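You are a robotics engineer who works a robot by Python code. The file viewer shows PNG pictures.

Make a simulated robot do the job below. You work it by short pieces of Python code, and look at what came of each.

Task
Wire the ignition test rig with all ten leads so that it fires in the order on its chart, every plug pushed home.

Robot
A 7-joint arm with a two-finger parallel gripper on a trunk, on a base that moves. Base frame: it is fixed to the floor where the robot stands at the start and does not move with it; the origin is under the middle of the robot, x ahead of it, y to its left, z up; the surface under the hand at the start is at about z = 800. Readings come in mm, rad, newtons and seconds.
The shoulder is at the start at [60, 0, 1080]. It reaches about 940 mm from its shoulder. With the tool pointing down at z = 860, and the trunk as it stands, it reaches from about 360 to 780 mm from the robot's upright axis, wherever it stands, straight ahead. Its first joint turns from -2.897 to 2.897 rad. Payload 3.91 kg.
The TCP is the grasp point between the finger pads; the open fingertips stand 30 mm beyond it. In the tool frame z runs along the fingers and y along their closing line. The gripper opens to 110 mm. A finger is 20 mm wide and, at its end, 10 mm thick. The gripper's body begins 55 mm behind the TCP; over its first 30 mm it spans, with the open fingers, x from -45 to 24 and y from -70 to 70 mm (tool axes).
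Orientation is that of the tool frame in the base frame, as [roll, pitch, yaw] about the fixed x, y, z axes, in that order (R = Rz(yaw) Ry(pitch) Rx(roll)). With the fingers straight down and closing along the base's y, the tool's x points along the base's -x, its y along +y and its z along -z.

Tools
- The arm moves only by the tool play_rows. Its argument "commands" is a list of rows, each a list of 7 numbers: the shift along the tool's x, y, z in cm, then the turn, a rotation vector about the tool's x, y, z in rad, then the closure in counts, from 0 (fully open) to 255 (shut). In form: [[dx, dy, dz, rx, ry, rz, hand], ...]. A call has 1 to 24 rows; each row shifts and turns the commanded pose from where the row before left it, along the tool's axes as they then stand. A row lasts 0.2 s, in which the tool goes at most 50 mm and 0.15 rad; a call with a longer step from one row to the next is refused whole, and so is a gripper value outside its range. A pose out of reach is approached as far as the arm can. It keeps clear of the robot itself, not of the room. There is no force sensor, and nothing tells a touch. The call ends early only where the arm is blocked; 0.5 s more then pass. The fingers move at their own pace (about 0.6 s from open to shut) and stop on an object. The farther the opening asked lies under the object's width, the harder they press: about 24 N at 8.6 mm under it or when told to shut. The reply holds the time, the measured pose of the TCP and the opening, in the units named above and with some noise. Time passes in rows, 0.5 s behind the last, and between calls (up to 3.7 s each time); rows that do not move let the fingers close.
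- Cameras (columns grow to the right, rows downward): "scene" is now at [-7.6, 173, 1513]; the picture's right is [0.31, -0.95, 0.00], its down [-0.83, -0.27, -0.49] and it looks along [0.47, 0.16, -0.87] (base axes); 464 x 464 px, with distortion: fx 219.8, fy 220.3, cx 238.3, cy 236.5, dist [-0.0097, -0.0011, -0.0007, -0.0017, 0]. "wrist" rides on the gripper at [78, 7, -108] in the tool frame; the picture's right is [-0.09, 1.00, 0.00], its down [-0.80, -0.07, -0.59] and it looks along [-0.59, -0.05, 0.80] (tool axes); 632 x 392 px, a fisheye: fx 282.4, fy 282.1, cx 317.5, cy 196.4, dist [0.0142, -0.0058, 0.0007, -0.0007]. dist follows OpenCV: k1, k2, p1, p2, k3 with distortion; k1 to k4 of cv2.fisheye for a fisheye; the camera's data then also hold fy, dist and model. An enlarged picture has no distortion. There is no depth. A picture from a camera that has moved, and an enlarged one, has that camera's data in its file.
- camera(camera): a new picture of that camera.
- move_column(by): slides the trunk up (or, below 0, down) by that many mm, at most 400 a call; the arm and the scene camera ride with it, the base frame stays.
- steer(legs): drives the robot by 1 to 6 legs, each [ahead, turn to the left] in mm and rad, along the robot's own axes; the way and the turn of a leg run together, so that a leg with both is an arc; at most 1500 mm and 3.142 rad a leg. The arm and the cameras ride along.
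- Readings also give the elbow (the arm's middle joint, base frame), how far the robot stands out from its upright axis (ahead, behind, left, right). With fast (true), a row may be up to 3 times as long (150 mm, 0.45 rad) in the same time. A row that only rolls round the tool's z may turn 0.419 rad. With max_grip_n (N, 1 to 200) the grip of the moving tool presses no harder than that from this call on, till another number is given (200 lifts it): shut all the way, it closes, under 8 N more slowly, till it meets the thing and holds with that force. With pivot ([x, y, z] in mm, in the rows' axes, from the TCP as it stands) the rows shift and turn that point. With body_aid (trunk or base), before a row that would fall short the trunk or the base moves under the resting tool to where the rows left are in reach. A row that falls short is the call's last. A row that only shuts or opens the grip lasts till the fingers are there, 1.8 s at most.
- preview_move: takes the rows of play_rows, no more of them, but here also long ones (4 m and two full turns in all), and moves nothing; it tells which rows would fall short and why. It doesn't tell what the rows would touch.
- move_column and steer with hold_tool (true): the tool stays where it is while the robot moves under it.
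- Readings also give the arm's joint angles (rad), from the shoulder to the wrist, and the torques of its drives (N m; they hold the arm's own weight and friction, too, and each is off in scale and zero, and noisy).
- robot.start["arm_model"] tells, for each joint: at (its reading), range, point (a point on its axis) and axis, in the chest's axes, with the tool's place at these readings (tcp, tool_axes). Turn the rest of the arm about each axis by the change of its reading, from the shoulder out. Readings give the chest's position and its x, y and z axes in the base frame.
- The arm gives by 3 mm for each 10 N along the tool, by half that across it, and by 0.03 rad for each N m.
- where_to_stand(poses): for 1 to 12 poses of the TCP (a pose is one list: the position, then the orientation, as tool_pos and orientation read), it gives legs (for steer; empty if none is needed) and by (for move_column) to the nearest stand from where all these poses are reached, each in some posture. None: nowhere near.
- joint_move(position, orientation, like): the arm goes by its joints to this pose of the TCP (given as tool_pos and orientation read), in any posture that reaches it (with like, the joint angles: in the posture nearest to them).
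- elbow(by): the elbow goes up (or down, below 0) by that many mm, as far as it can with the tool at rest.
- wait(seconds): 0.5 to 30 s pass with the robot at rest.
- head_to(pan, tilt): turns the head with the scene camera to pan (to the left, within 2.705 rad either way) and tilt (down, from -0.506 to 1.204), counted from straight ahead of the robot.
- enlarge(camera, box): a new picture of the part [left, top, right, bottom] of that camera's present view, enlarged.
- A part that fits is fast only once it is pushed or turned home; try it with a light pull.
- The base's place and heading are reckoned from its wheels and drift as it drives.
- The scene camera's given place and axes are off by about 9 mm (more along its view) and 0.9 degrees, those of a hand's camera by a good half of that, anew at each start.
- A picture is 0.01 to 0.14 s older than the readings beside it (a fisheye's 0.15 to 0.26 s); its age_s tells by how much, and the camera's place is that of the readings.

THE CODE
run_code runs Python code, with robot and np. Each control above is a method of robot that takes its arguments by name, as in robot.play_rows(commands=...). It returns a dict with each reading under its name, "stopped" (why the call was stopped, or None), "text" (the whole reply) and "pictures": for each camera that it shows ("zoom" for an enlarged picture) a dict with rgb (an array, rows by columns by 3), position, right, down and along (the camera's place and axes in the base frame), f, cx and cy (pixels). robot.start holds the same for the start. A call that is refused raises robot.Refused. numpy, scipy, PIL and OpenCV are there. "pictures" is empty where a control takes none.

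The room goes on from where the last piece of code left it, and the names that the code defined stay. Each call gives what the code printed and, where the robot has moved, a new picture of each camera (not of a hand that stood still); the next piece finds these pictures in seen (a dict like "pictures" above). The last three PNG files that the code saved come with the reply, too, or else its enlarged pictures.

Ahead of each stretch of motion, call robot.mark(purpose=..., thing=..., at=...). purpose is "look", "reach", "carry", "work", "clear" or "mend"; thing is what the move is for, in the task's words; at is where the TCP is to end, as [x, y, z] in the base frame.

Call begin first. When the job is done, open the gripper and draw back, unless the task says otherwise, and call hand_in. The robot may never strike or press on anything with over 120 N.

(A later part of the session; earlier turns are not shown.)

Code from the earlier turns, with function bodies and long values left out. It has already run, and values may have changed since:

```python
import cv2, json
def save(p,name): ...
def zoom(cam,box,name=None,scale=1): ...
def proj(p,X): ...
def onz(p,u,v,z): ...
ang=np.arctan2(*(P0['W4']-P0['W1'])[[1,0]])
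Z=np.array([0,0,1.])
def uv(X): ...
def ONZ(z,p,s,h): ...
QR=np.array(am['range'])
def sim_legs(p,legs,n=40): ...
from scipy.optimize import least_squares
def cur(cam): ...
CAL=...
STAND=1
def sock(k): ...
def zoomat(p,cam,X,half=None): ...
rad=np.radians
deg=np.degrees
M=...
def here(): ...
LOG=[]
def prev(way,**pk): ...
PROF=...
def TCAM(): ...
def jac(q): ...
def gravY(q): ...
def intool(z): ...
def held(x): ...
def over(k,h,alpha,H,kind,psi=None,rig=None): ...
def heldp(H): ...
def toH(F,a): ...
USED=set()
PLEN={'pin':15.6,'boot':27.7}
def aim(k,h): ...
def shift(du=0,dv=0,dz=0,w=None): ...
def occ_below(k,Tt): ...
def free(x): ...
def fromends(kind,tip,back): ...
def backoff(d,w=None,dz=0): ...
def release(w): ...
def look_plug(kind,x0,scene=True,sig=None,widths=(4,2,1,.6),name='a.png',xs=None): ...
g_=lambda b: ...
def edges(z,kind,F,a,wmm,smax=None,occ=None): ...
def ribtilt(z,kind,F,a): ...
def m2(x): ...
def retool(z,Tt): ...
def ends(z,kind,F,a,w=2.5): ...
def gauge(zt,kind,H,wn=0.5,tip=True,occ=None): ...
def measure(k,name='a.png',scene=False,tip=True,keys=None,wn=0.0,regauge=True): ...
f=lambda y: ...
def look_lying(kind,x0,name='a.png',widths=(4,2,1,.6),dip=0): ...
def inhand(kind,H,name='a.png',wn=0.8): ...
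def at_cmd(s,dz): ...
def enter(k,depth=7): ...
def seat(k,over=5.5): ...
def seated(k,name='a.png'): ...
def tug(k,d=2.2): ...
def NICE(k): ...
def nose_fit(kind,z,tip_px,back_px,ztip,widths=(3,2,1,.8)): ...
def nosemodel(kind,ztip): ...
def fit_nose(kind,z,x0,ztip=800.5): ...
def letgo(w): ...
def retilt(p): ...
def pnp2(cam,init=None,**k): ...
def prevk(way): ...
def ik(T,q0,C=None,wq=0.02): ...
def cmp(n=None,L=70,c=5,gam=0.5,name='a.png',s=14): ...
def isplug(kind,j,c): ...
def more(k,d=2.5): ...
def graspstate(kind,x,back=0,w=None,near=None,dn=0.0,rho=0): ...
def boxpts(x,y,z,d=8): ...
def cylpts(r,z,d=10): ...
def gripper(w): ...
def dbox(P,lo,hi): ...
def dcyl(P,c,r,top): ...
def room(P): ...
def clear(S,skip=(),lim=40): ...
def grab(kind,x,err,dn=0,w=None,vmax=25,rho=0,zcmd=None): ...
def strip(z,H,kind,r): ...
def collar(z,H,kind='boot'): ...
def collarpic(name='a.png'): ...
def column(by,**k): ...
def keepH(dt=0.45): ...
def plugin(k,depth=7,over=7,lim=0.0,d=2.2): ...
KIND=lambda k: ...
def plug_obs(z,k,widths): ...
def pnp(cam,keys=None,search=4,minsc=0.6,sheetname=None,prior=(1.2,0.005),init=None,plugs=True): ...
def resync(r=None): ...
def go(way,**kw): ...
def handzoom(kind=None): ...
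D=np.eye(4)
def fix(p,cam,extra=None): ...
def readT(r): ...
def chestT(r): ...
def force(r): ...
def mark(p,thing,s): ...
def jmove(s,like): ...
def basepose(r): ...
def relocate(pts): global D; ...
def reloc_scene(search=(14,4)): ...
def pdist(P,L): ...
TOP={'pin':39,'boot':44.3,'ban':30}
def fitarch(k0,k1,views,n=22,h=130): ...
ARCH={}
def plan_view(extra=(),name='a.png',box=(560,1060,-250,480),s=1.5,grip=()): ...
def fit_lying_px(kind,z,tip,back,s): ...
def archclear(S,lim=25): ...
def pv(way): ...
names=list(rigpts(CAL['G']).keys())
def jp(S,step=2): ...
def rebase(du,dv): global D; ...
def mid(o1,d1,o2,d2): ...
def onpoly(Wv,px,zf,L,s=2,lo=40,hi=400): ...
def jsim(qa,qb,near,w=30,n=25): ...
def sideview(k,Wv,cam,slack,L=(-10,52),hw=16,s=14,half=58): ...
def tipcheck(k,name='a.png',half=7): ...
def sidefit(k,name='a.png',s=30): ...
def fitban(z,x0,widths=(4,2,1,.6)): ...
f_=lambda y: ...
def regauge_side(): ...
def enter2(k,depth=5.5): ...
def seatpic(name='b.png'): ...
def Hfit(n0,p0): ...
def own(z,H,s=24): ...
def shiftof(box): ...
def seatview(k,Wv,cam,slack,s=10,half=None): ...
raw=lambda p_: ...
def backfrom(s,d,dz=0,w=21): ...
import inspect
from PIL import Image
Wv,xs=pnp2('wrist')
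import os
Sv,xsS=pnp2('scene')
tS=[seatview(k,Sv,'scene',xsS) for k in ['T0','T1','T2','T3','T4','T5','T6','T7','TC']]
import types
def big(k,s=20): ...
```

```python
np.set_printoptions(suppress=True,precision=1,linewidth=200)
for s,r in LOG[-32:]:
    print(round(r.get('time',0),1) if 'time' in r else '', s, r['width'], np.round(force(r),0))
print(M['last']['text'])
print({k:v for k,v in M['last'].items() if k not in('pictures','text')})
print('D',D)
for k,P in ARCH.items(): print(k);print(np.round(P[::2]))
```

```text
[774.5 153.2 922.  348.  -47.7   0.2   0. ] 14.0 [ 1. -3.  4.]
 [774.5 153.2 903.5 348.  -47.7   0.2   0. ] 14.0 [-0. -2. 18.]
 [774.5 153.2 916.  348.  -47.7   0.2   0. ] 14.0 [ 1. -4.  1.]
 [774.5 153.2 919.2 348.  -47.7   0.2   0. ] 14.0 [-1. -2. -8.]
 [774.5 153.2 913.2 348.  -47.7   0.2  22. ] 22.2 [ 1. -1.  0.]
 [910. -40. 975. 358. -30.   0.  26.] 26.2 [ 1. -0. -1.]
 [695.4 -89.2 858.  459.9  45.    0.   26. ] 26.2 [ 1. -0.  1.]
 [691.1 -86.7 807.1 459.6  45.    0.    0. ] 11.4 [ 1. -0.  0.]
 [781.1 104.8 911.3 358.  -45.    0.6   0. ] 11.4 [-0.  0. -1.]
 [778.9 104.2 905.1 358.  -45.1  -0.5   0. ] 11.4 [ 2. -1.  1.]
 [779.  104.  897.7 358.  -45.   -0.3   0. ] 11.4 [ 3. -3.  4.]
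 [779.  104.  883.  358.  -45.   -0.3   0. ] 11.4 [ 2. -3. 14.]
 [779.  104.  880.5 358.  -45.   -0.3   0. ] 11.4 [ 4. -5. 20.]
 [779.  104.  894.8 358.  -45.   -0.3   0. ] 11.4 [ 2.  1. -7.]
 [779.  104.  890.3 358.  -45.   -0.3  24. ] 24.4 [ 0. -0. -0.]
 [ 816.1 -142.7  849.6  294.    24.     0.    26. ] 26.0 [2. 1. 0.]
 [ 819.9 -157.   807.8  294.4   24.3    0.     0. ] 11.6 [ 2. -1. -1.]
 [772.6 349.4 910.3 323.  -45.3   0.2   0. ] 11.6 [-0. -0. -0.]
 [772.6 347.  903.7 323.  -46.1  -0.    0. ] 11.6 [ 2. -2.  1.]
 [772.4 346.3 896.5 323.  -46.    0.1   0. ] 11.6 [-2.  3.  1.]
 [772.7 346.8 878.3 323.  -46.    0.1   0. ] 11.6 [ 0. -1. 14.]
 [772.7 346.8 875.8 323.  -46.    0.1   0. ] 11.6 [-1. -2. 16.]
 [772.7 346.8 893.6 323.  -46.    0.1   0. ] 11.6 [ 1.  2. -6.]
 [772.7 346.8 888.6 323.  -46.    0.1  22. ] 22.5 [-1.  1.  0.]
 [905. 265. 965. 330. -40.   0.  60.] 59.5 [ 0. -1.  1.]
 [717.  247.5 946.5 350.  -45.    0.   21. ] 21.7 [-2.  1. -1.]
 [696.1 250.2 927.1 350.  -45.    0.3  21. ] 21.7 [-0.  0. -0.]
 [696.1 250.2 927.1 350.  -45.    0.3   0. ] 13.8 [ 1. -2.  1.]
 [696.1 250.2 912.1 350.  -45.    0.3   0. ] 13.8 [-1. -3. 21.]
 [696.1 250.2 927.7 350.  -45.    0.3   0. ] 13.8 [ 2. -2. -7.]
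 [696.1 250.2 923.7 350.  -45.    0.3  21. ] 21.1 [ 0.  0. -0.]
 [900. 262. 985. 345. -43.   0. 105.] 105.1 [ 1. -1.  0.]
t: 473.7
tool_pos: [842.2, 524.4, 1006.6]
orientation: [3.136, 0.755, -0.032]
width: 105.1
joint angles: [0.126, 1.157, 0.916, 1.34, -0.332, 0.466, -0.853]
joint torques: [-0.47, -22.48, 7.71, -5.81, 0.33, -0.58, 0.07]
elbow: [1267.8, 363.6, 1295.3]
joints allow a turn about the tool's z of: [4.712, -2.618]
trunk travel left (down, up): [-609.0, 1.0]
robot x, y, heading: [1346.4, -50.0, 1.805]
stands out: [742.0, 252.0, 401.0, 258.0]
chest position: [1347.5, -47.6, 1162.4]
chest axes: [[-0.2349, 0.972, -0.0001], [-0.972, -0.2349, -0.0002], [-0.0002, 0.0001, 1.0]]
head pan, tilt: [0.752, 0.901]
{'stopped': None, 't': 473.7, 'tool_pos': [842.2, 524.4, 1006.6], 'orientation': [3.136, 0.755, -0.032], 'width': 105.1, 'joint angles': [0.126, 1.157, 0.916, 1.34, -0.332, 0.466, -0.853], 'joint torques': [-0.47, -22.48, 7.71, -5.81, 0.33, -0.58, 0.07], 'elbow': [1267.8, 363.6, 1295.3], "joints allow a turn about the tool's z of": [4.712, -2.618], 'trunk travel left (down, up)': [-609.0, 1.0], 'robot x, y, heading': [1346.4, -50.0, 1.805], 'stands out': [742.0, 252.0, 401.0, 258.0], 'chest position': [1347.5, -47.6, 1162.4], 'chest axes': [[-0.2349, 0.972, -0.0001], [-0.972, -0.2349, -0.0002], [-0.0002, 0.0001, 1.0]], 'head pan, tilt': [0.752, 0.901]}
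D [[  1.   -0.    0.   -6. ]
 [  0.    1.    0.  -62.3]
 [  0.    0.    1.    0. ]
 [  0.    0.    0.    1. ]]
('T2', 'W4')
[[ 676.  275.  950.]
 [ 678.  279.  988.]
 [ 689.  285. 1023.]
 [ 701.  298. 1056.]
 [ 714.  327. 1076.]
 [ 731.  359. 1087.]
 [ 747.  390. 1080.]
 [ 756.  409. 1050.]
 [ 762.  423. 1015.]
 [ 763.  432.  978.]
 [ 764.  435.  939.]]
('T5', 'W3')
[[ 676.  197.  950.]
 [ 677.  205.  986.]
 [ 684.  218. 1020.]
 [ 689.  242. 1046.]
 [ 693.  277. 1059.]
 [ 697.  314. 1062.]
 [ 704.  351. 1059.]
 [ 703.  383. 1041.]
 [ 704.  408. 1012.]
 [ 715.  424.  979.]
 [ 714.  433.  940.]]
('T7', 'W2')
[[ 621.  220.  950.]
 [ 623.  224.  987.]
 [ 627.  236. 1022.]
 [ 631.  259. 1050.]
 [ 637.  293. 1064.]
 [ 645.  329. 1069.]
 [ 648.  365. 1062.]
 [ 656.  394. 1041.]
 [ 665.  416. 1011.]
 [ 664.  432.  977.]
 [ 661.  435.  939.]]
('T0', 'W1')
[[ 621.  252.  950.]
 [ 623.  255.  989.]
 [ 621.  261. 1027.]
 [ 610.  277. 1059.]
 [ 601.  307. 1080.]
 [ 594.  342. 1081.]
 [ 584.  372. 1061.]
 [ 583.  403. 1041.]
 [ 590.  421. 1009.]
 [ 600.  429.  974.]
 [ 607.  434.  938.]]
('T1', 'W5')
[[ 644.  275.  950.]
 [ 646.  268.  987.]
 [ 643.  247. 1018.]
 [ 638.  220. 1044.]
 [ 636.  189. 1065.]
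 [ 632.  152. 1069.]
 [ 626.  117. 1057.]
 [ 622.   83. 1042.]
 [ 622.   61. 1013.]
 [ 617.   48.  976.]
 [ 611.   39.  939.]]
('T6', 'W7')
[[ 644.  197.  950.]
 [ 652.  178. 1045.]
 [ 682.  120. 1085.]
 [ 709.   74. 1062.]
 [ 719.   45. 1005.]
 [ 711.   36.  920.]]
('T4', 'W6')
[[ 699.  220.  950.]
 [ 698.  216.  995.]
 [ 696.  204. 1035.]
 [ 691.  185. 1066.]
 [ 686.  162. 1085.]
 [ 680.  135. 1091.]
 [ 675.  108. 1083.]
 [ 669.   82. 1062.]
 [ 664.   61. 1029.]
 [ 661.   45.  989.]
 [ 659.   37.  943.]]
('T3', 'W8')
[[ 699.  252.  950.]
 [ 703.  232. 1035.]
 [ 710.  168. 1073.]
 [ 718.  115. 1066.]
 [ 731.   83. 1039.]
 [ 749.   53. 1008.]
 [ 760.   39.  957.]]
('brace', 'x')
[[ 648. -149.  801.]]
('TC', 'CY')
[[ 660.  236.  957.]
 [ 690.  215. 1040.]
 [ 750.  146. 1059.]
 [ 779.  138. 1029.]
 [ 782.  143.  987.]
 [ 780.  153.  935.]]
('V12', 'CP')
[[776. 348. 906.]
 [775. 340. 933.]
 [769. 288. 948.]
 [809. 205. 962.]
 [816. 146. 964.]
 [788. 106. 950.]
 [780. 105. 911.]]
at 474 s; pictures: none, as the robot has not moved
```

```python
def big2(k,s=9,Wv=None,xs=None,cam='wrist',half=24):
    t=seatview(k,Wv,cam,xs,s=s,half=half)
    r={'pin':7.7,'boot':9.37,'ban':6.45}['ban' if k in('V12','CP') else KIND(k)]
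    for dx in(-r,r): cv2.line(t,(int(round((13+dx)*s)),0),(int(round((13+dx)*s)),t.shape[0]),(255,0,255),1)
    return t
Image.fromarray(np.hstack([big2(k,Wv=Wv,xs=xs) for k in('W1','W2','W3','W4','W5','W6','W7','W8')])).save('bigW.png')
Image.fromarray(np.hstack([big2(k,Wv=Wv,xs=xs) for k in('T4','T5','T6','T7','TC','CY','CP','V12')])).save('bigT.png')
print('STAND',STAND,'ang',deg(ang),list(CAL.keys()),CAL['rig'])
```

```text
STAND 1 ang 14.112459721151236 ['G', 'rig', 'off', 'slack'] {0: array([574.4, 387.2, 911. ,   0.2]), 1: array([582.6, 389.6, 910.8,   0.2])}
at 474 s; pictures: bigW.png, bigT.png
```

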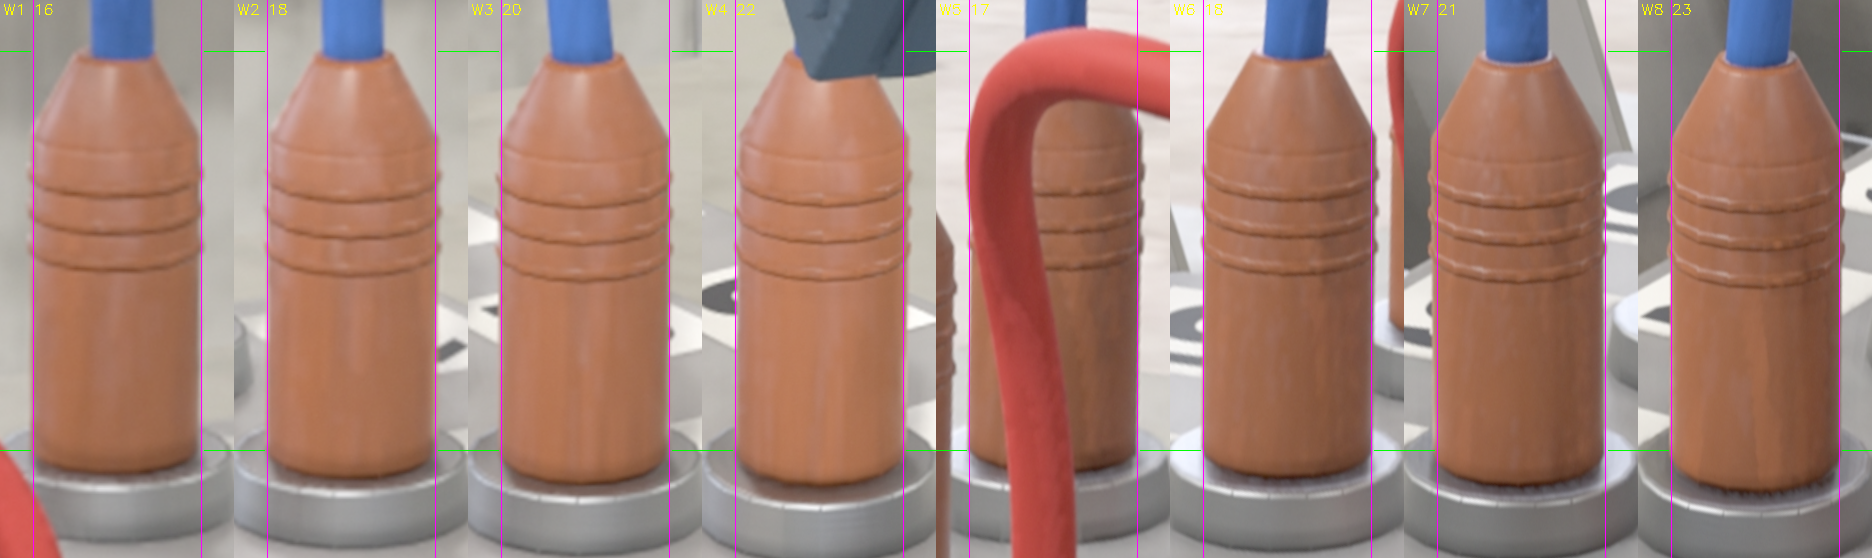

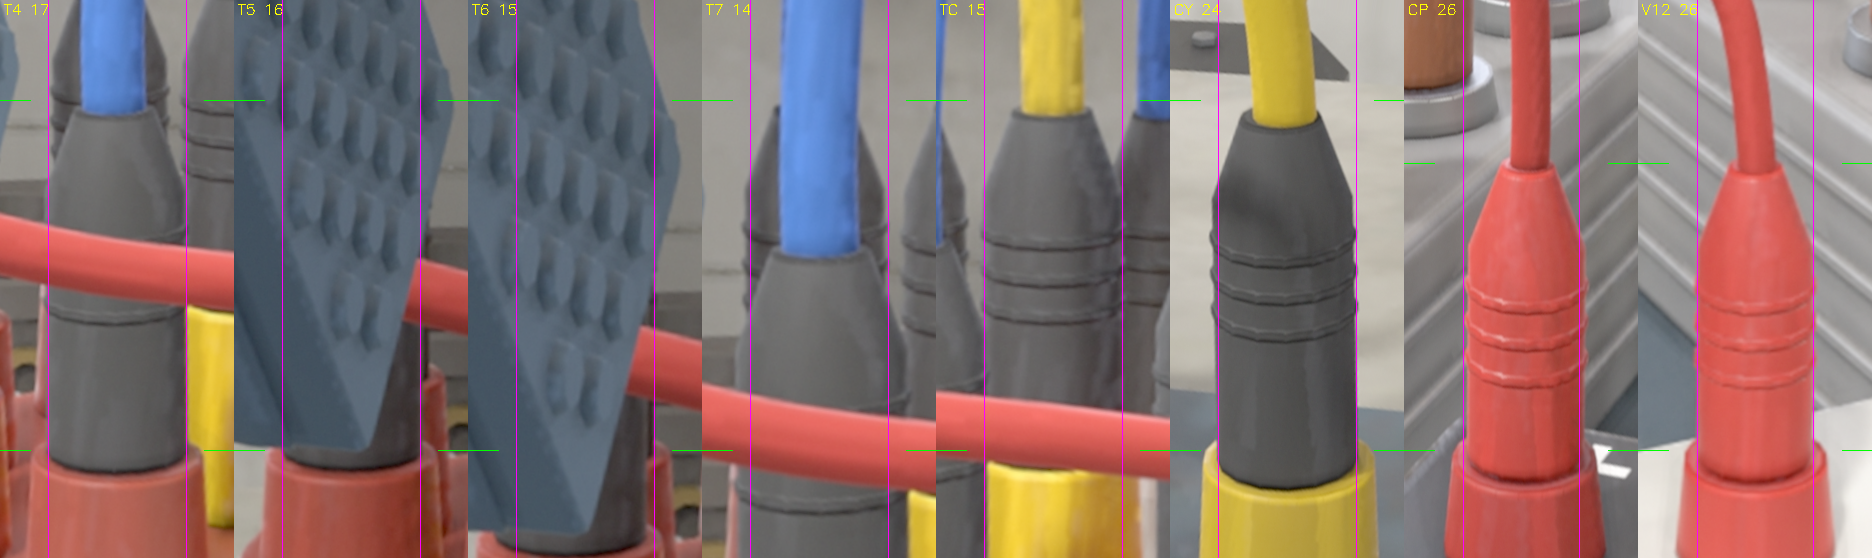

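```python
np.set_printoptions(suppress=True,precision=2,linewidth=200)
last=None
for s,r in LOG:
    b=np.array(r['robot x, y, heading'])
    if last is None or np.abs(b-last).max()>3:
        print(r['t'],b,'uv(no drift)',uv([b[0],b[1],0])[:2],round(deg(b[2]-ang),1),'chest z',r['chest position'][2],'tool',s,'q',r['joint angles'],r['head pan, tilt'])
    last=b
print('now',basepose(M['last']))
for n,v in list(globals().items()):
    if n[0]!='_' and isinstance(v,(list,tuple)) and 0<len(v)<=6 and all(isinstance(x,(list,tuple,np.ndarray)) and len(x)==2 and np.isscalar(x[0]) for x in v): print(n,v)
Sp=fix(cur('scene'),'scene')
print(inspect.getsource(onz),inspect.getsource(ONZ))
for n,px in {'back-right corner':(400,845),'front-right corner':(180,548),'back edge':(715,455),'front-left':(548,300),'front edge':(425,402)}.items():
    print(n,uv(onz(Sp,px[0]/2,px[1]/2,799)))
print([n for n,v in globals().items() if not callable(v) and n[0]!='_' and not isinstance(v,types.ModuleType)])
```

```text
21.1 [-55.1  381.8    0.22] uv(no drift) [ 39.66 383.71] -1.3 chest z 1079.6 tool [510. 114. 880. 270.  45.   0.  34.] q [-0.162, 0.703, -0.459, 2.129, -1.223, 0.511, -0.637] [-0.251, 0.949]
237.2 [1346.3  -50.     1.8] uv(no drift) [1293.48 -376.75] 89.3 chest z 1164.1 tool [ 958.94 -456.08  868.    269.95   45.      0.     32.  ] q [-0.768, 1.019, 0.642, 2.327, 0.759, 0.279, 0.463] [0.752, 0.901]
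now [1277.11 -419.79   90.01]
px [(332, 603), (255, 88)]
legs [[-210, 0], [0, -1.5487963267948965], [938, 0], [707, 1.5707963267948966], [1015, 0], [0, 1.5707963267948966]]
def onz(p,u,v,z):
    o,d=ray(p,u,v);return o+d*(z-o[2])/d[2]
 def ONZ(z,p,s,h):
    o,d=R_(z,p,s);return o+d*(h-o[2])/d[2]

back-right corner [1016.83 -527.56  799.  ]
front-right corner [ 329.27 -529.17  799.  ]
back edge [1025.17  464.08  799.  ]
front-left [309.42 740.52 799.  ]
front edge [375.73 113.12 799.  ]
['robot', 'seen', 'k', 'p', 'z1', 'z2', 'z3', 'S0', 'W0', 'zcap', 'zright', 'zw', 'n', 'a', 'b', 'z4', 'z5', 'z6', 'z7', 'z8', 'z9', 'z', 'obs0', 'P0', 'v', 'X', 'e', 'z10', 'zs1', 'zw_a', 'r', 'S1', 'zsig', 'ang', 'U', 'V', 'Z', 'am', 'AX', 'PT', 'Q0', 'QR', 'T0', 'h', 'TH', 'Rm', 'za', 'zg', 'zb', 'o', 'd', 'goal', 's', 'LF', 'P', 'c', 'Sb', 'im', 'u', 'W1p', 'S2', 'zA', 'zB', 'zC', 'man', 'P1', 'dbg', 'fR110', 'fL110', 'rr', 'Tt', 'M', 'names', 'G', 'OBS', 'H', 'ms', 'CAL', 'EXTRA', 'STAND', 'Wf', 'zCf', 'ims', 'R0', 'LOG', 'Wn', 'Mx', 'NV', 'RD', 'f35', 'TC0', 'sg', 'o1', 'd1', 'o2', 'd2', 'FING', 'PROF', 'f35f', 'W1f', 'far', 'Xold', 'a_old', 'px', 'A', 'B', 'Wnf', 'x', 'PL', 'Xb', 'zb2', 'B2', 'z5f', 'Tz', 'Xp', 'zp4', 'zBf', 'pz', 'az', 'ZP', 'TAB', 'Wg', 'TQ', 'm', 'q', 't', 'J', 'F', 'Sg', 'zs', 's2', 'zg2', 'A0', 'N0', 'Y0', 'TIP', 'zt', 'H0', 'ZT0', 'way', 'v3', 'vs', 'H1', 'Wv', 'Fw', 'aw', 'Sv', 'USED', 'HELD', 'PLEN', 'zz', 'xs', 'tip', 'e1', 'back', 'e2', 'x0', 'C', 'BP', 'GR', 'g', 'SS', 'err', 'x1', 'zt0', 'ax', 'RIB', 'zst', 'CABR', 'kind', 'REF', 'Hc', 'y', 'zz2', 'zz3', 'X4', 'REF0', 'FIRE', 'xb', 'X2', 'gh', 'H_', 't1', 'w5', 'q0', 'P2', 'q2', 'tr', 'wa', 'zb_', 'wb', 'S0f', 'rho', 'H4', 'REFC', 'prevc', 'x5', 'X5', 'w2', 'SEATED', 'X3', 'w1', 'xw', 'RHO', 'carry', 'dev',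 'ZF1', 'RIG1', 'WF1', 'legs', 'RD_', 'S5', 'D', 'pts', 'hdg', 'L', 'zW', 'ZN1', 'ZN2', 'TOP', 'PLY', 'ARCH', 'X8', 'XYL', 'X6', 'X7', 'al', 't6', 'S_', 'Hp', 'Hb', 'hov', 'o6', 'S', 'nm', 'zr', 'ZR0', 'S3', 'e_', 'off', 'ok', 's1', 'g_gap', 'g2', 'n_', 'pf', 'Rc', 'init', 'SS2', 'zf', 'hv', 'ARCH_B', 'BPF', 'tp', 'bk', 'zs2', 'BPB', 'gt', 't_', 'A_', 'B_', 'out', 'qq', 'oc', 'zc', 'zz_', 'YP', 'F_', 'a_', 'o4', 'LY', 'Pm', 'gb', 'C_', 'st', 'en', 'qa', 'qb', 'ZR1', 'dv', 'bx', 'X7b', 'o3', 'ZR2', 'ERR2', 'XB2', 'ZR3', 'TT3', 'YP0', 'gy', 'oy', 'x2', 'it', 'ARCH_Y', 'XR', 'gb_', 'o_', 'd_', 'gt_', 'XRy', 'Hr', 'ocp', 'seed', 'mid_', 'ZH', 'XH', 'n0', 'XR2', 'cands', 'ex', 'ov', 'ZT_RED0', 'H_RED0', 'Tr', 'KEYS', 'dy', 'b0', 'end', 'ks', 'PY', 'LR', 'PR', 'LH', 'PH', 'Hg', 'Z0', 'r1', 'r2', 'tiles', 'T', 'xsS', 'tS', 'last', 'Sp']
at 474 s; pictures: none, as the robot has not moved
```

```python
np.set_printoptions(suppress=True,precision=2,linewidth=220)
for s_,r_ in LOG:
    if r_['t']<240 and (np.hypot(s_[0]-635,s_[1]-250)<45 and s_[2]<918 or r_['t']>175): print(r_['t'],s_,r_['joint angles'],r_['chest position'][2],r_['stands out'],r_['width'])
print(QR)
# T3 regrip: fingertip offset from socket
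print('T3 offs',np.array([696.1,250.2,927.1])-uv(sock('T3')))
USED0=list(USED);print(USED0)
def gripT(k,psi,beta,h=16.3,d=3.0,w=21):
    X=uv(sock(k));return np.array([X[0]-d*np.cos(rad(psi)),X[1]-d*np.sin(rad(psi)),X[2]+h,psi,beta,0,w])
USED.remove('T1') if 'T1' in USED else None
own_=ARCH.pop(('T1','W5'))
for psi in(150,160,170):
    for beta in(-45,-55,-65):
        g_=gripT('T1',psi,beta,h=18);S_=np.array([backfrom(g_,d) for d in np.arange(0,150,10)]+[g_-[0,0,5,0,0,0,0]])
        print(psi,beta);clear(S_,lim=30);archclear(S_,lim=35)
ARCH[('T1','W5')]=own_
```

```text
150.6 [619.4  219.33 917.51 198.   -45.94  -0.47   0.  ] [0.202, 0.801, -0.38, 2.119, -1.108, -0.892, 0.49] 1163.2 [593.0, 256.0, 258.0, 272.0] 14.1
177.3 [620.49 250.43 931.81 160.   -45.62   0.15   0.  ] [-0.716, 1.121, -1.07, 2.286, -0.571, -0.82, 1.309] 1161.7 [591.0, 256.0, 287.0, 258.0] 14.4
178.3 [620.49 250.43 916.31 160.   -45.62   0.15   0.  ] [-0.71, 1.154, -1.051, 2.283, -0.518, -0.845, 1.292] 1161.8 [591.0, 256.0, 289.0, 258.0] 14.4
178.7 [620.49 250.43 913.81 160.   -45.62   0.15   0.  ] [-0.71, 1.157, -1.051, 2.285, -0.511, -0.85, 1.288] 1161.8 [591.0, 256.0, 289.0, 258.0] 14.4
179.4 [620.49 250.43 925.52 160.   -45.62   0.15   0.  ] [-0.714, 1.145, -1.058, 2.281, -0.553, -0.829, 1.312] 1162.9 [591.0, 256.0, 289.0, 258.0] 14.4
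180.3 [620.49 250.43 923.32 160.   -45.62   0.15  21.  ] [-0.707, 1.152, -1.056, 2.278, -0.545, -0.838, 1.307] 1163.4 [594.0, 256.0, 287.0, 258.0] 21.1
181.8 [460.11  11.31 890.07 199.2  -14.11   0.    38.  ] [-0.766, 0.927, -1.223, 2.56, -0.792, -0.934, 1.182] 1163.3 [492.0, 256.0, 272.0, 258.0] 29.0
184.0 [425.  40. 930. 200.  -8.   8.  34.] [-0.072, 1.086, -1.22, 2.114, -1.62, -1.033, 0.764] 1162.9 [481.0, 256.0, 258.0, 388.0] 32.9
185.1 [448.39  -1.43 882.53 208.34  -1.34  14.1   34.  ] [-0.044, 1.227, -1.157, 1.991, -1.508, -0.916, 0.661] 1162.9 [496.0, 256.0, 258.0, 417.0] 32.9
187.0 [460.88 -14.54 825.28 209.08  -0.92  14.21   0.  ] [0.014, 1.342, -1.072, 1.894, -1.403, -0.874, 0.644] 1163.9 [503.0, 256.0, 258.0, 430.0] 17.5
192.7 [605.87 431.42 924.14  80.   -44.89   0.19   0.  ] [-0.757, 1.049, -0.543, 1.536, -0.225, 1.068, 2.238] 1163.3 [646.0, 256.0, 303.0, 258.0] 17.4
194.1 [605.57 430.09 907.1   80.   -44.49   0.04   0.  ] [-0.754, 1.08, -0.538, 1.529, -0.22, 1.049, 2.248] 1163.3 [645.0, 256.0, 304.0, 258.0] 17.4
195.8 [605.57 430.09 877.96  80.   -44.49   0.04   0.  ] [-0.749, 1.134, -0.532, 1.496, -0.211, 1.047, 2.262] 1162.1 [646.0, 256.0, 308.0, 258.0] 17.5
196.4 [605.57 430.09 889.19  80.   -44.49   0.04   0.  ] [-0.749, 1.122, -0.532, 1.511, -0.208, 1.033, 2.257] 1162.5 [646.0, 256.0, 306.0, 258.0] 17.3
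197.3 [605.57 430.09 886.89  80.   -44.49   0.04  27.  ] [-0.747, 1.122, -0.532, 1.511, -0.206, 1.026, 2.258] 1163.5 [647.0, 256.0, 306.0, 258.0] 27.0
199.7 [ 476.  390. 1065.   70.    0.    0.   30.] [-0.473, 0.204, -0.464, 2.208, 0.126, 0.752, 1.824] 1164.0 [493.0, 256.0, 258.0, 258.0] 30.3
237.2 [ 958.94 -456.08  868.    269.95   45.      0.     32.  ] [-0.768, 1.019, 0.642, 2.327, 0.759, 0.279, 0.463] 1164.1 [369.0, 252.0, 385.0, 258.0] 31.1
238.9 [ 963.33 -454.14  808.73  270.09   45.      0.      0.  ] [-0.757, 1.208, 0.604, 2.257, 0.721, 0.194, 0.382] 1164.0 [395.0, 252.0, 380.0, 258.0] 13.7
[[-2.86  2.86]
 [-1.47  2.06]
 [-2.57  2.57]
 [ 0.03  2.57]
 [-2.86  2.86]
 [-2.01  2.01]
 [-3.    3.  ]]
T3 offs [-2.88 -1.74 16.35]
['W4', 'CP', 'W3', 'CY', 'W5', 'W7', 'W6', 'TC', 'W1', 'T0', 'T6', 'T3', 'T7', 'T1', 'V12', 'W2', 'T2', 'W8', 'T5', 'T4']
150 -45
clearances {'fingers-cap': (24, 15), 'fingers-towers': (6, 15), 'fingers-plugs': (1, 0)}
arches {'fingers-T2': (19, 0), 'fingers-T7': (33, 0), 'body-T7': (27, 1), 'fingers-T0': (2, 0), 'body-T0': (-4, 4), 'wrist-T0': (2, 2), 'fingers-TC': (28, 0)}
150 -55
clearances {'fingers-cap': (23, 15), 'fingers-towers': (5, 15), 'fingers-plugs': (3, 0)}
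arches {'fingers-T2': (20, 0), 'fingers-T0': (5, 0), 'body-T0': (5, 3), 'wrist-T0': (18, 0), 'fingers-TC': (29, 0)}
150 -65
clearances {'fingers-cap': (22, 15), 'fingers-towers': (4, 15), 'fingers-plugs': (3, 15)}
arches {'fingers-T2': (20, 0), 'fingers-T0': (8, 0), 'body-T0': (24, 6), 'fingers-TC': (29, 0)}
160 -45
clearances {'fingers-cap': (24, 15), 'fingers-towers': (6, 15), 'fingers-plugs': (0, 0)}
arches {'fingers-T2': (21, 0), 'fingers-T7': (30, 0), 'body-T7': (24, 0), 'fingers-T0': (-1, 15), 'body-T0': (3, 3), 'wrist-T0': (14, 0), 'fingers-TC': (26, 0)}
160 -55
clearances {'fingers-cap': (23, 15), 'fingers-towers': (5, 15), 'fingers-plugs': (0, 0)}
arches {'fingers-T2': (22, 0), 'fingers-T7': (32, 0), 'fingers-T0': (0, 0), 'body-T0': (23, 2), 'wrist-T0': (35, 1), 'fingers-TC': (26, 0)}
160 -65
clearances {'fingers-cap': (22, 15), 'fingers-towers': (4, 15), 'fingers-plugs': (1, 15)}
arches {'fingers-T2': (23, 0), 'fingers-T7': (34, 0), 'fingers-T0': (3, 0), 'fingers-TC': (27, 0)}
170 -45
clearances {'fingers-cap': (24, 15), 'fingers-towers': (6, 15), 'fingers-plugs': (0, 0), 'body-plugs': (27, 15)}
arches {'fingers-T2': (23, 0), 'fingers-T7': (27, 1), 'body-T7': (19, 0), 'fingers-T0': (-4, 0), 'body-T0': (5, 0), 'wrist-T0': (17, 0), 'fingers-TC': (25, 1)}
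170 -55
clearances {'fingers-cap': (23, 15), 'fingers-towers': (5, 15), 'fingers-plugs': (0, 0)}
arches {'fingers-T2': (23, 0), 'fingers-T7': (28, 0), 'fingers-T0': (-4, 0), 'body-T0': (25, 0), 'fingers-TC': (25, 0)}
170 -65
clearances {'fingers-cap': (22, 15), 'fingers-towers': (4, 15), 'fingers-plugs': (0, 0)}
arches {'fingers-T2': (24, 0), 'fingers-T7': (29, 0), 'fingers-T0': (-2, 0), 'fingers-TC': (25, 0)}
at 474 s; pictures: none, as the robot has not moved
```

```python
own_=ARCH.pop(('T1','W5'))
for psi,beta in((135,-65),(140,-65),(145,-65),(145,-70),(140,-70)):
    g_=gripT('T1',psi,beta,h=19,d=3,w=22);S_=np.array([backfrom(g_,d,w=22) for d in np.arange(0,160,10)]+[g_-[0,0,4,0,0,0,6]])
    print(psi,beta);clear(S_,lim=35);archclear(S_,lim=45)
ARCH[('T1','W5')]=own_
bp=basepose(M['last'])
def torel(s,st):
    # state s at stand st (u,v,heading deg) -> the same arm pose at the present stand
    a=rad(bp[2]-st[2]);Rz=np.array([[np.cos(a),-np.sin(a)],[np.sin(a),np.cos(a)]]);t=np.array(s,float);t[:2]=bp[:2]+Rz@(t[:2]-np.array(st[:2]));t[3]+=bp[2]-st[2];return t
g_=gripT('T1',143,-66,h=19,d=3,w=22)
for st in((-20,400,0),(-80,400,0),(-80,300,0),(-80,250,20),(-120,150,35)):
    way_=[torel(x,st) for x in (backfrom(g_,170,w=22),backfrom(g_,60,w=22),g_,g_-[0,0,12,0,0,0,0])]
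    print(st,np.round(way_[0]));prev(way_)
for n,px,zz_ in(('shelf foot',(138,462),0),('shelf foot2',(352,347),0),('shelf foot3',(492,270),0),('shelf edge',(120,440),200)):
    print(n,uv(onz(Sp,px[0]/2,px[1]/2,zz_)))
```

```text
135 -65
clearances {'fingers-cap': (24, 16), 'fingers-towers': (6, 16), 'fingers-plugs': (4, 1), 'body-plugs': (24, 16), 'camera-bankL': (28, 16)}
arches {'fingers-T2': (16, 0), 'fingers-T7': (36, 0), 'body-T7': (44, 0), 'fingers-T0': (10, 1), 'body-T0': (-4, 3), 'wrist-T0': (7, 0), 'fingers-TC': (33, 0)}
140 -65
clearances {'fingers-cap': (24, 16), 'fingers-towers': (6, 16), 'fingers-plugs': (3, 0), 'body-plugs': (31, 16)}
arches {'fingers-T2': (17, 0), 'fingers-T7': (36, 0), 'fingers-T0': (9, 0), 'body-T0': (2, 8), 'wrist-T0': (18, 0), 'fingers-TC': (32, 0)}
145 -65
clearances {'fingers-cap': (24, 16), 'fingers-towers': (6, 16), 'fingers-plugs': (3, 0)}
arches {'fingers-T2': (19, 0), 'fingers-T7': (36, 0), 'fingers-T0': (8, 0), 'body-T0': (13, 7), 'wrist-T0': (27, 2), 'fingers-TC': (30, 0)}
145 -70
clearances {'fingers-cap': (24, 16), 'fingers-towers': (6, 16), 'fingers-plugs': (3, 0)}
arches {'fingers-T2': (19, 0), 'fingers-T7': (36, 0), 'fingers-T0': (9, 1), 'body-T0': (19, 2), 'wrist-T0': (37, 2), 'fingers-TC': (31, 0)}
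140 -70
clearances {'fingers-cap': (24, 16), 'fingers-towers': (6, 16), 'fingers-plugs': (3, 0), 'body-plugs': (28, 16)}
arches {'fingers-T2': (18, 0), 'fingers-T7': (36, 0), 'fingers-T0': (10, 1), 'body-T0': (8, 7), 'wrist-T0': (26, 2), 'fingers-TC': (32, 0)}
(-20, 400, 0) [1311.  122.  999.  233.  -66.    0.   22.]
22 every row is in reach
(-80, 400, 0) [1311.  182.  999.  233.  -66.    0.   22.]
22 every row is in reach
(-80, 300, 0) [1211.  182.  999.  233.  -66.    0.   22.]
22 every row is in reach
(-80, 250, 20) [1374.  186.  999.  213.  -66.    0.   22.]
24 every row is in reach
(-120, 150, 35) [1468.  230.  999.  198.  -66.    0.   22.]
24 every row is in reach
shelf foot [-1014.86  -558.39     0.  ]
shelf foot2 [-997.26  685.94    0.  ]
shelf foot3 [-1001.14  1953.47     0.  ]
shelf edge [-939.84 -546.51  200.  ]
at 474 s; pictures: scene, wrist
```

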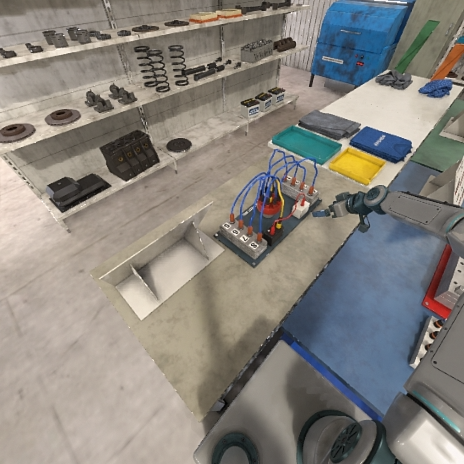

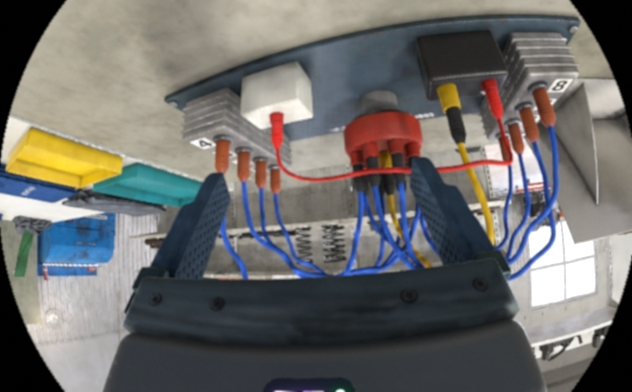

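```python
gT=gripT('T1',148,-69,h=19,d=3,w=22)
FST=(-110,380,0)
def mk(p,thing,s): mark(p,thing,np.array(s[:6]))
THING="cylinder 5's lead, its plug in the distributor cap that has come loose"
h0=here();mk('mend',THING,h0+[0,-600,0,0,0,0])
r=robot.steer(legs=[[-600,0]]);M['last']=r;resync(r)
print(r['stopped'],r['text'][:200]);bp=basepose(r);print(bp,here())
```

```text
None t: 477.4
tool_pos: [981.1, -61.8, 1006.5]
orientation: [3.138, 0.753, -0.024]
width: 105.1
joint angles: [0.126, 1.157, 0.916, 1.339, -0.332, 0.466, -0.853]
joint torques: [0.02, -22.5, 7.64, -5.45, 0
[ 1280.42 -1019.1     90.93] [ 899.17 -341.42  984.61  345.36  -43.14   -0.15]
at 477 s; pictures: scene, wrist
```

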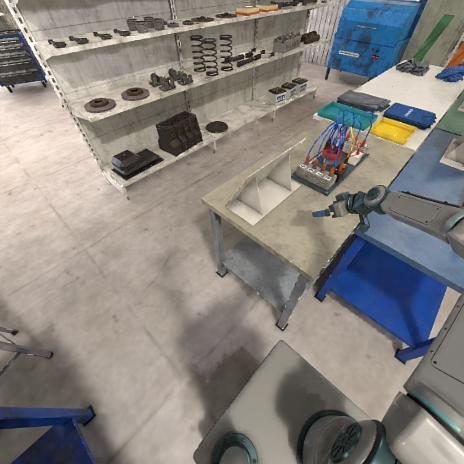

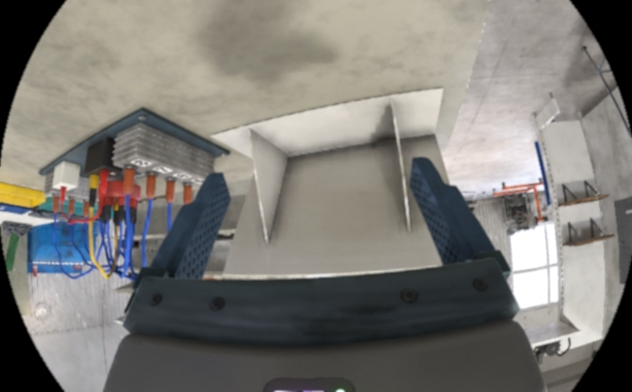

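```python
Sp=fix(cur('scene'),'scene')
for n,px,zz_ in(('blue leg',(90,417),0),('blue top?',(0,410),750),('ladder',(50,355),0),('ladder2',(15,333),0),('ladder3',(0,375),300),('table leg FR',(222,276),0),('table leg BR',(283,329),0),('corner FR',(201,199),799),('corner BR',(312,279),799),('chest',(45,88),0)):
    print(n,uv(onz(Sp,px[0],px[1],zz_)))
zoom('scene',[0,300,150,463],'a.png')
tv=torel(backfrom(gT,200,w=22),FST);print(tv)
prev([tv])
```

```text
blue leg [  493.89 -1639.75     0.  ]
blue top? [  551.94 -1543.48   750.  ]
ladder [   -8.6  -1682.22     0.  ]
ladder2 [ -332.24 -1803.25     0.  ]
ladder3 [  108.2  -1773.89   300.  ]
table leg FR [ 390.81 -503.22    0.  ]
table leg BR [ 999.45 -497.37    0.  ]
corner FR [ 319.02 -524.95  799.  ]
corner BR [1009.41 -527.31  799.  ]
chest [-5306.14   -23.37     0.  ]
[1278.6  -421.   1001.42  238.93  -69.      0.     22.  ]
17 every row is in reach
at 477 s; pictures: scene, wrist, a.png
```

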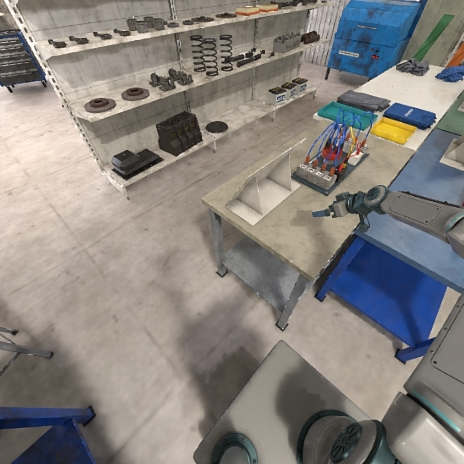

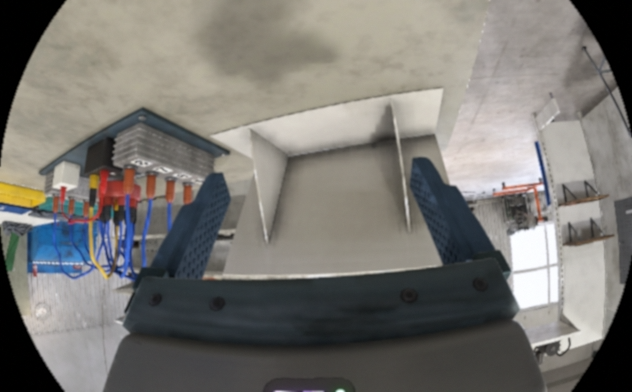

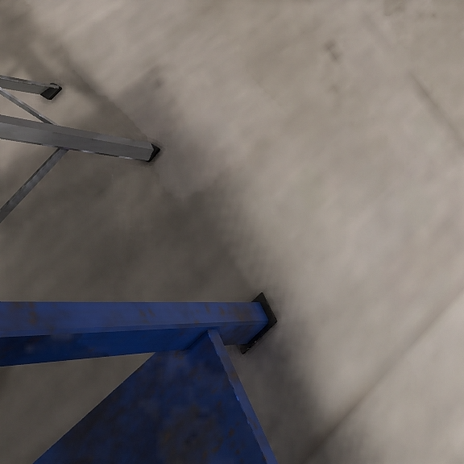

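```python
mk('mend',THING,tv)
r=go([tv]);print(r['stands out'],r['elbow'])
if max(r['stands out'][2:])<420:
    r=robot.head_to(pan=-0.25,tilt=0.8);M['last']=r
    hd0=basepose(r)[2]
    legs2=[[0,rad(180-hd0)],[1060,0],[707,-np.pi/2]]
    mk('mend',THING,[-230,30,1001,238,-69,0])
    r=robot.steer(legs=legs2);M['last']=r;resync(r)
    print(r['stopped'],r['text'][:120]);bp=basepose(r);print(bp,here())
```

```text
rows 17 cmd [1278.6  -421.   1001.42  238.93  -69.     -0.  ] meas-cmd [ 1.37  1.11 -0.64 -0.03  0.13  0.01] w 22.2 q [ 0.05  0.77  0.41  2.27  0.88 -1.32 -0.31] chest z 1164.1
[611.0, 250.0, 281.0, 258.0] [1408.1, -291.0, 1415.9]
None t: 496.9
tool_pos: [-204.3, 25.2, 1012.0]
orientation: [-3.136, 1.203, -1.871]
width: 22.2
joint angles: [0.049, 0.766, 
[-191.4  -559.85   90.53] [-199.48   36.98 1001.21  239.09  -68.93    0.12]
at 497 s; pictures: scene, wrist
```

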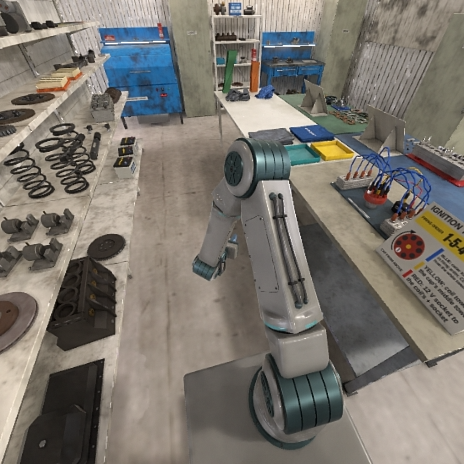

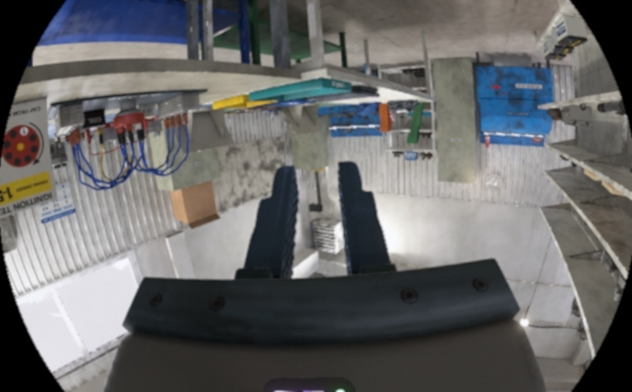

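```python
zR=zoom('scene',[330,145,440,255],None);zRf=fix(zR,'scene')
im=Image.fromarray(zR['rgb']).resize((1160,1160),Image.LANCZOS);a_=np.array(im);sc=1160/zR['rgb'].shape[1]
for k in names:
    c_=(proj(zRf,sock(k)+TOP['ban' if k in('V12','CP') else KIND(k)]*Z)[0]+.5)*sc-.5;cv2.circle(a_,(int(c_[0]),int(c_[1])),4,(0,255,0),1);cv2.putText(a_,k,(int(c_[0])+5,int(c_[1])),0,0.45,(0,255,0),1)
save(a_,'a.png');print(sc)
zoom('scene',[372,195,463,315],'b.png',2)
```

```text
2.5
at 497 s; pictures: a.png, b.png
```

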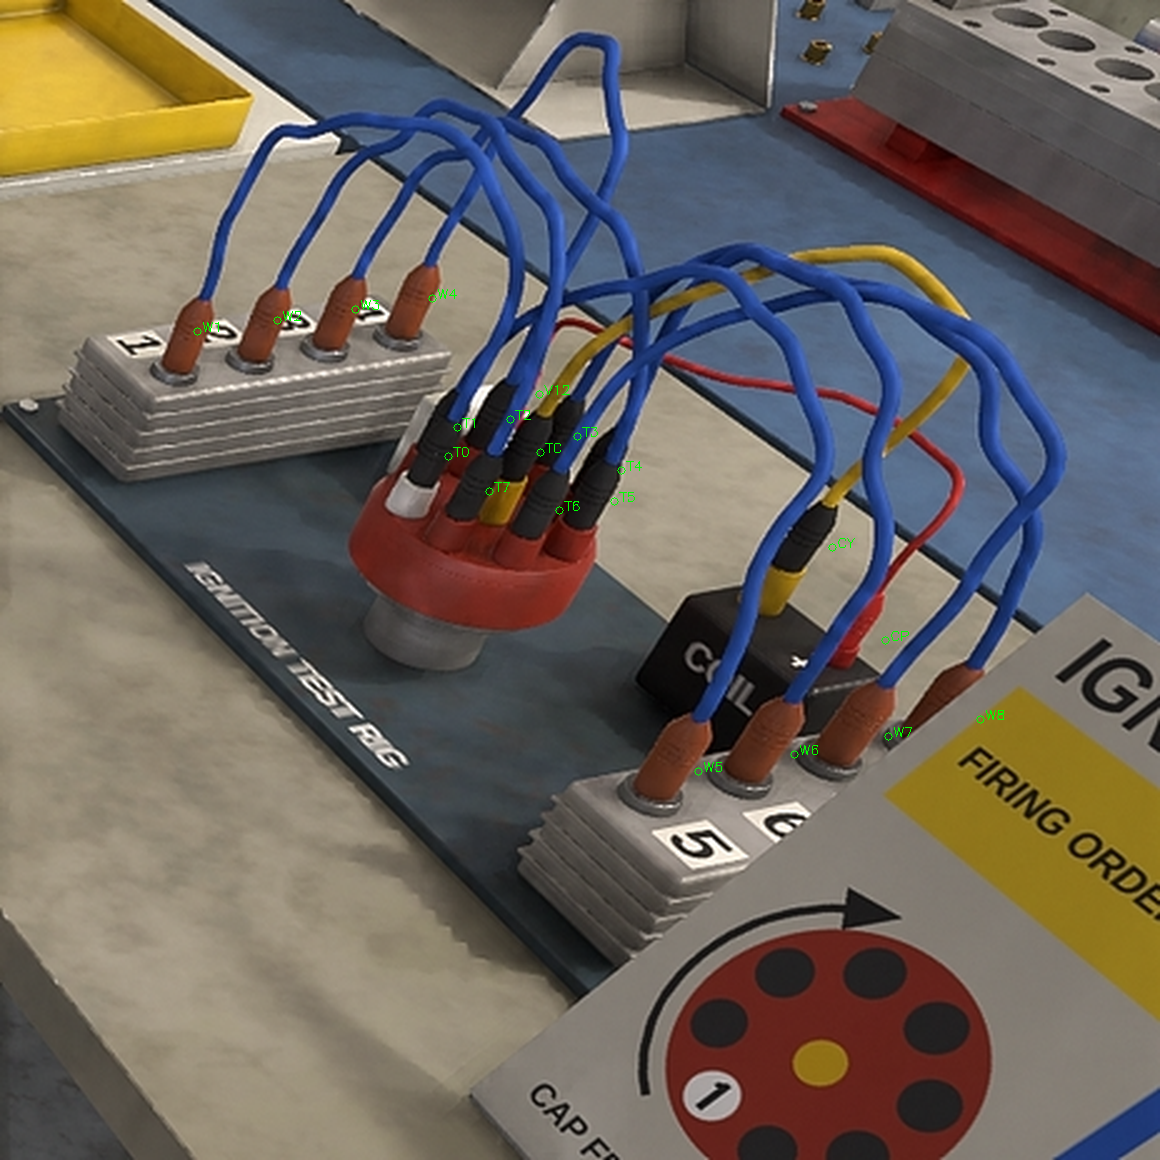

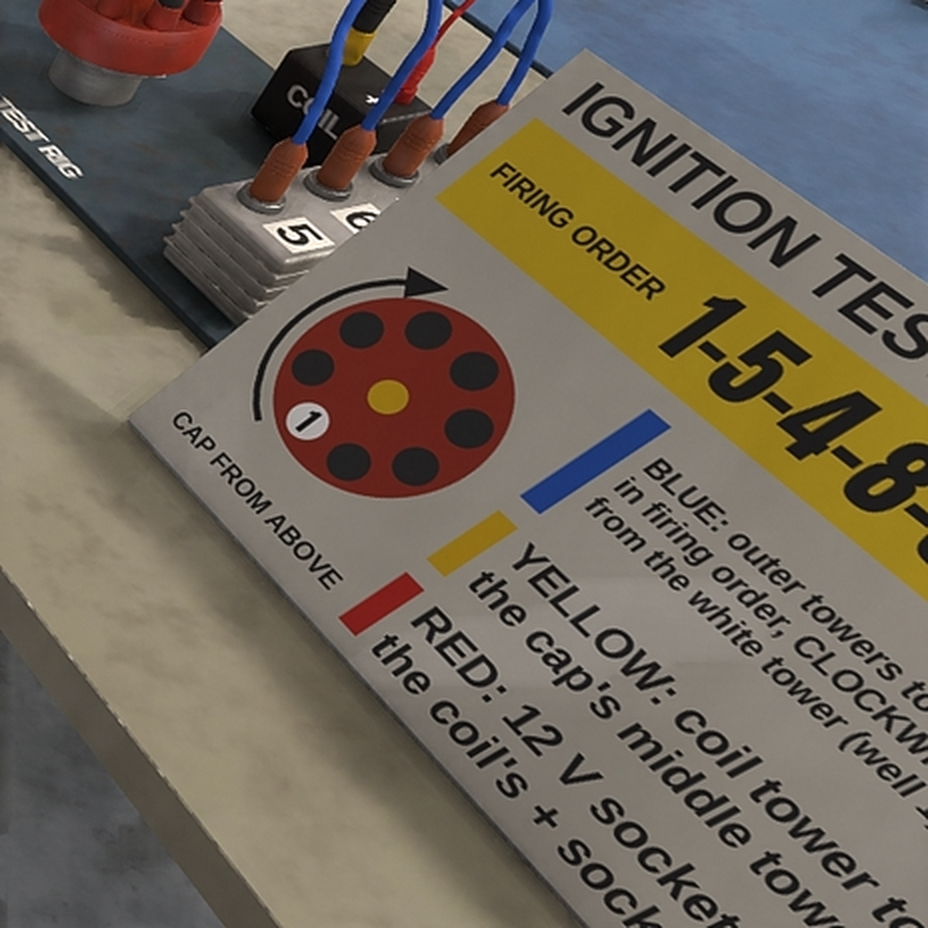

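```python
pp={'W1':(204,298),'W2':(281,287),'W3':(357,276),'W4':(431,264),'W5':(701,717),'W6':(794,699),'W7':(886,684),'W8':(975,665),'T0':(453,419),'T7':(494,454),'T6':(561,471),'T5':(617,461),'TC':(544,415),'CY':(830,506)}
Told=M['T'].copy()
relocate([(zR,'scene',(np.array(px)+.5)/2.5-.5,sock(k)+TOP[KIND(k)]*Z) for k,px in pp.items()]);resync(M['last']);bp=basepose(M['last']);print(bp,here())
# last legs: straight, then a right arc to face the rig
hd=rad(bp[2]);Rr=100.
def endp(L): return sim_legs([bp[0],bp[1],hd],[[L,0],[Rr*hd,-hd]])[-1]
L_=least_squares(lambda x:endp(x[0])[1]-385,[800.]).x[0];print(L_,endp(L_))
Pth=sim_legs([bp[0],bp[1],hd],[[L_,0],[Rr*hd,-hd]])
rel=np.array([[np.cos(hd),np.sin(hd)],[-np.sin(hd),np.cos(hd)]])@(here()[:2]-bp[:2])
Ss=np.array([[x+rel[0]*np.cos(h)-rel[1]*np.sin(h),y+rel[0]*np.sin(h)+rel[1]*np.cos(h),here()[2],here()[3]+deg(h-hd),here()[4],0,22] for x,y,h in Pth])
clear(Ss,lim=120);archclear(Ss,lim=120);print(Ss[-1])
```

```text
drift [-18.55 -37.45] -0.0122 res [0.74 0.57 0.48 1.25 1.37 1.41 0.24 1.17 0.83 1.77 1.41 1.   1.62 2.03]
[-228.14 -581.24   89.83] [-228.95   15.65 1001.21  238.39  -68.93    0.12]
866.5340887850715 [-125.54  385.     -0.  ]
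clearances {}
arches {'fingers-T0': (98, 79)}
[ 471.35  387.6  1001.21  148.57  -68.93    0.     22.  ]
at 497 s; pictures: none, as the robot has not moved
```

```python
mk('mend',THING,Ss[-1])
r=robot.steer(legs=[[float(L_),0],[float(Rr*hd),float(-hd)]]);M['last']=r;M['psi']=148;resync(r)
print(r['stopped'],r['text'][:60]);bp=basepose(r);print(bp,here())
Wf_=fix(cur('wrist'),'wrist');zR=zoomat(Wf_,'wrist',sock('TC')+20*Z,190);zRf=fix(zR,'wrist')
sc=2.0;a_=np.array(Image.fromarray(zR['rgb']).resize((int(zR['rgb'].shape[1]*sc),int(zR['rgb'].shape[0]*sc)),Image.LANCZOS))
for k in names:
    c_=(proj(zRf,sock(k)+TOP['ban' if k in('V12','CP') else KIND(k)]*Z)[0]+.5)*sc-.5;cv2.circle(a_,(int(c_[0]),int(c_[1])),4,(0,255,0),1);cv2.putText(a_,k,(int(c_[0])+5,int(c_[1])),0,0.45,(0,255,0),1)
save(a_,'a.png')
```

```text
None t: 505.2
tool_pos: [353.1, 595.8, 1010.9]
orientation: [-3.1
[-133.11  371.74    2.34] [ 460.47  395.77 1000.06  150.93  -68.81    0.03]
at 505 s; pictures: scene, wrist, a.png
```

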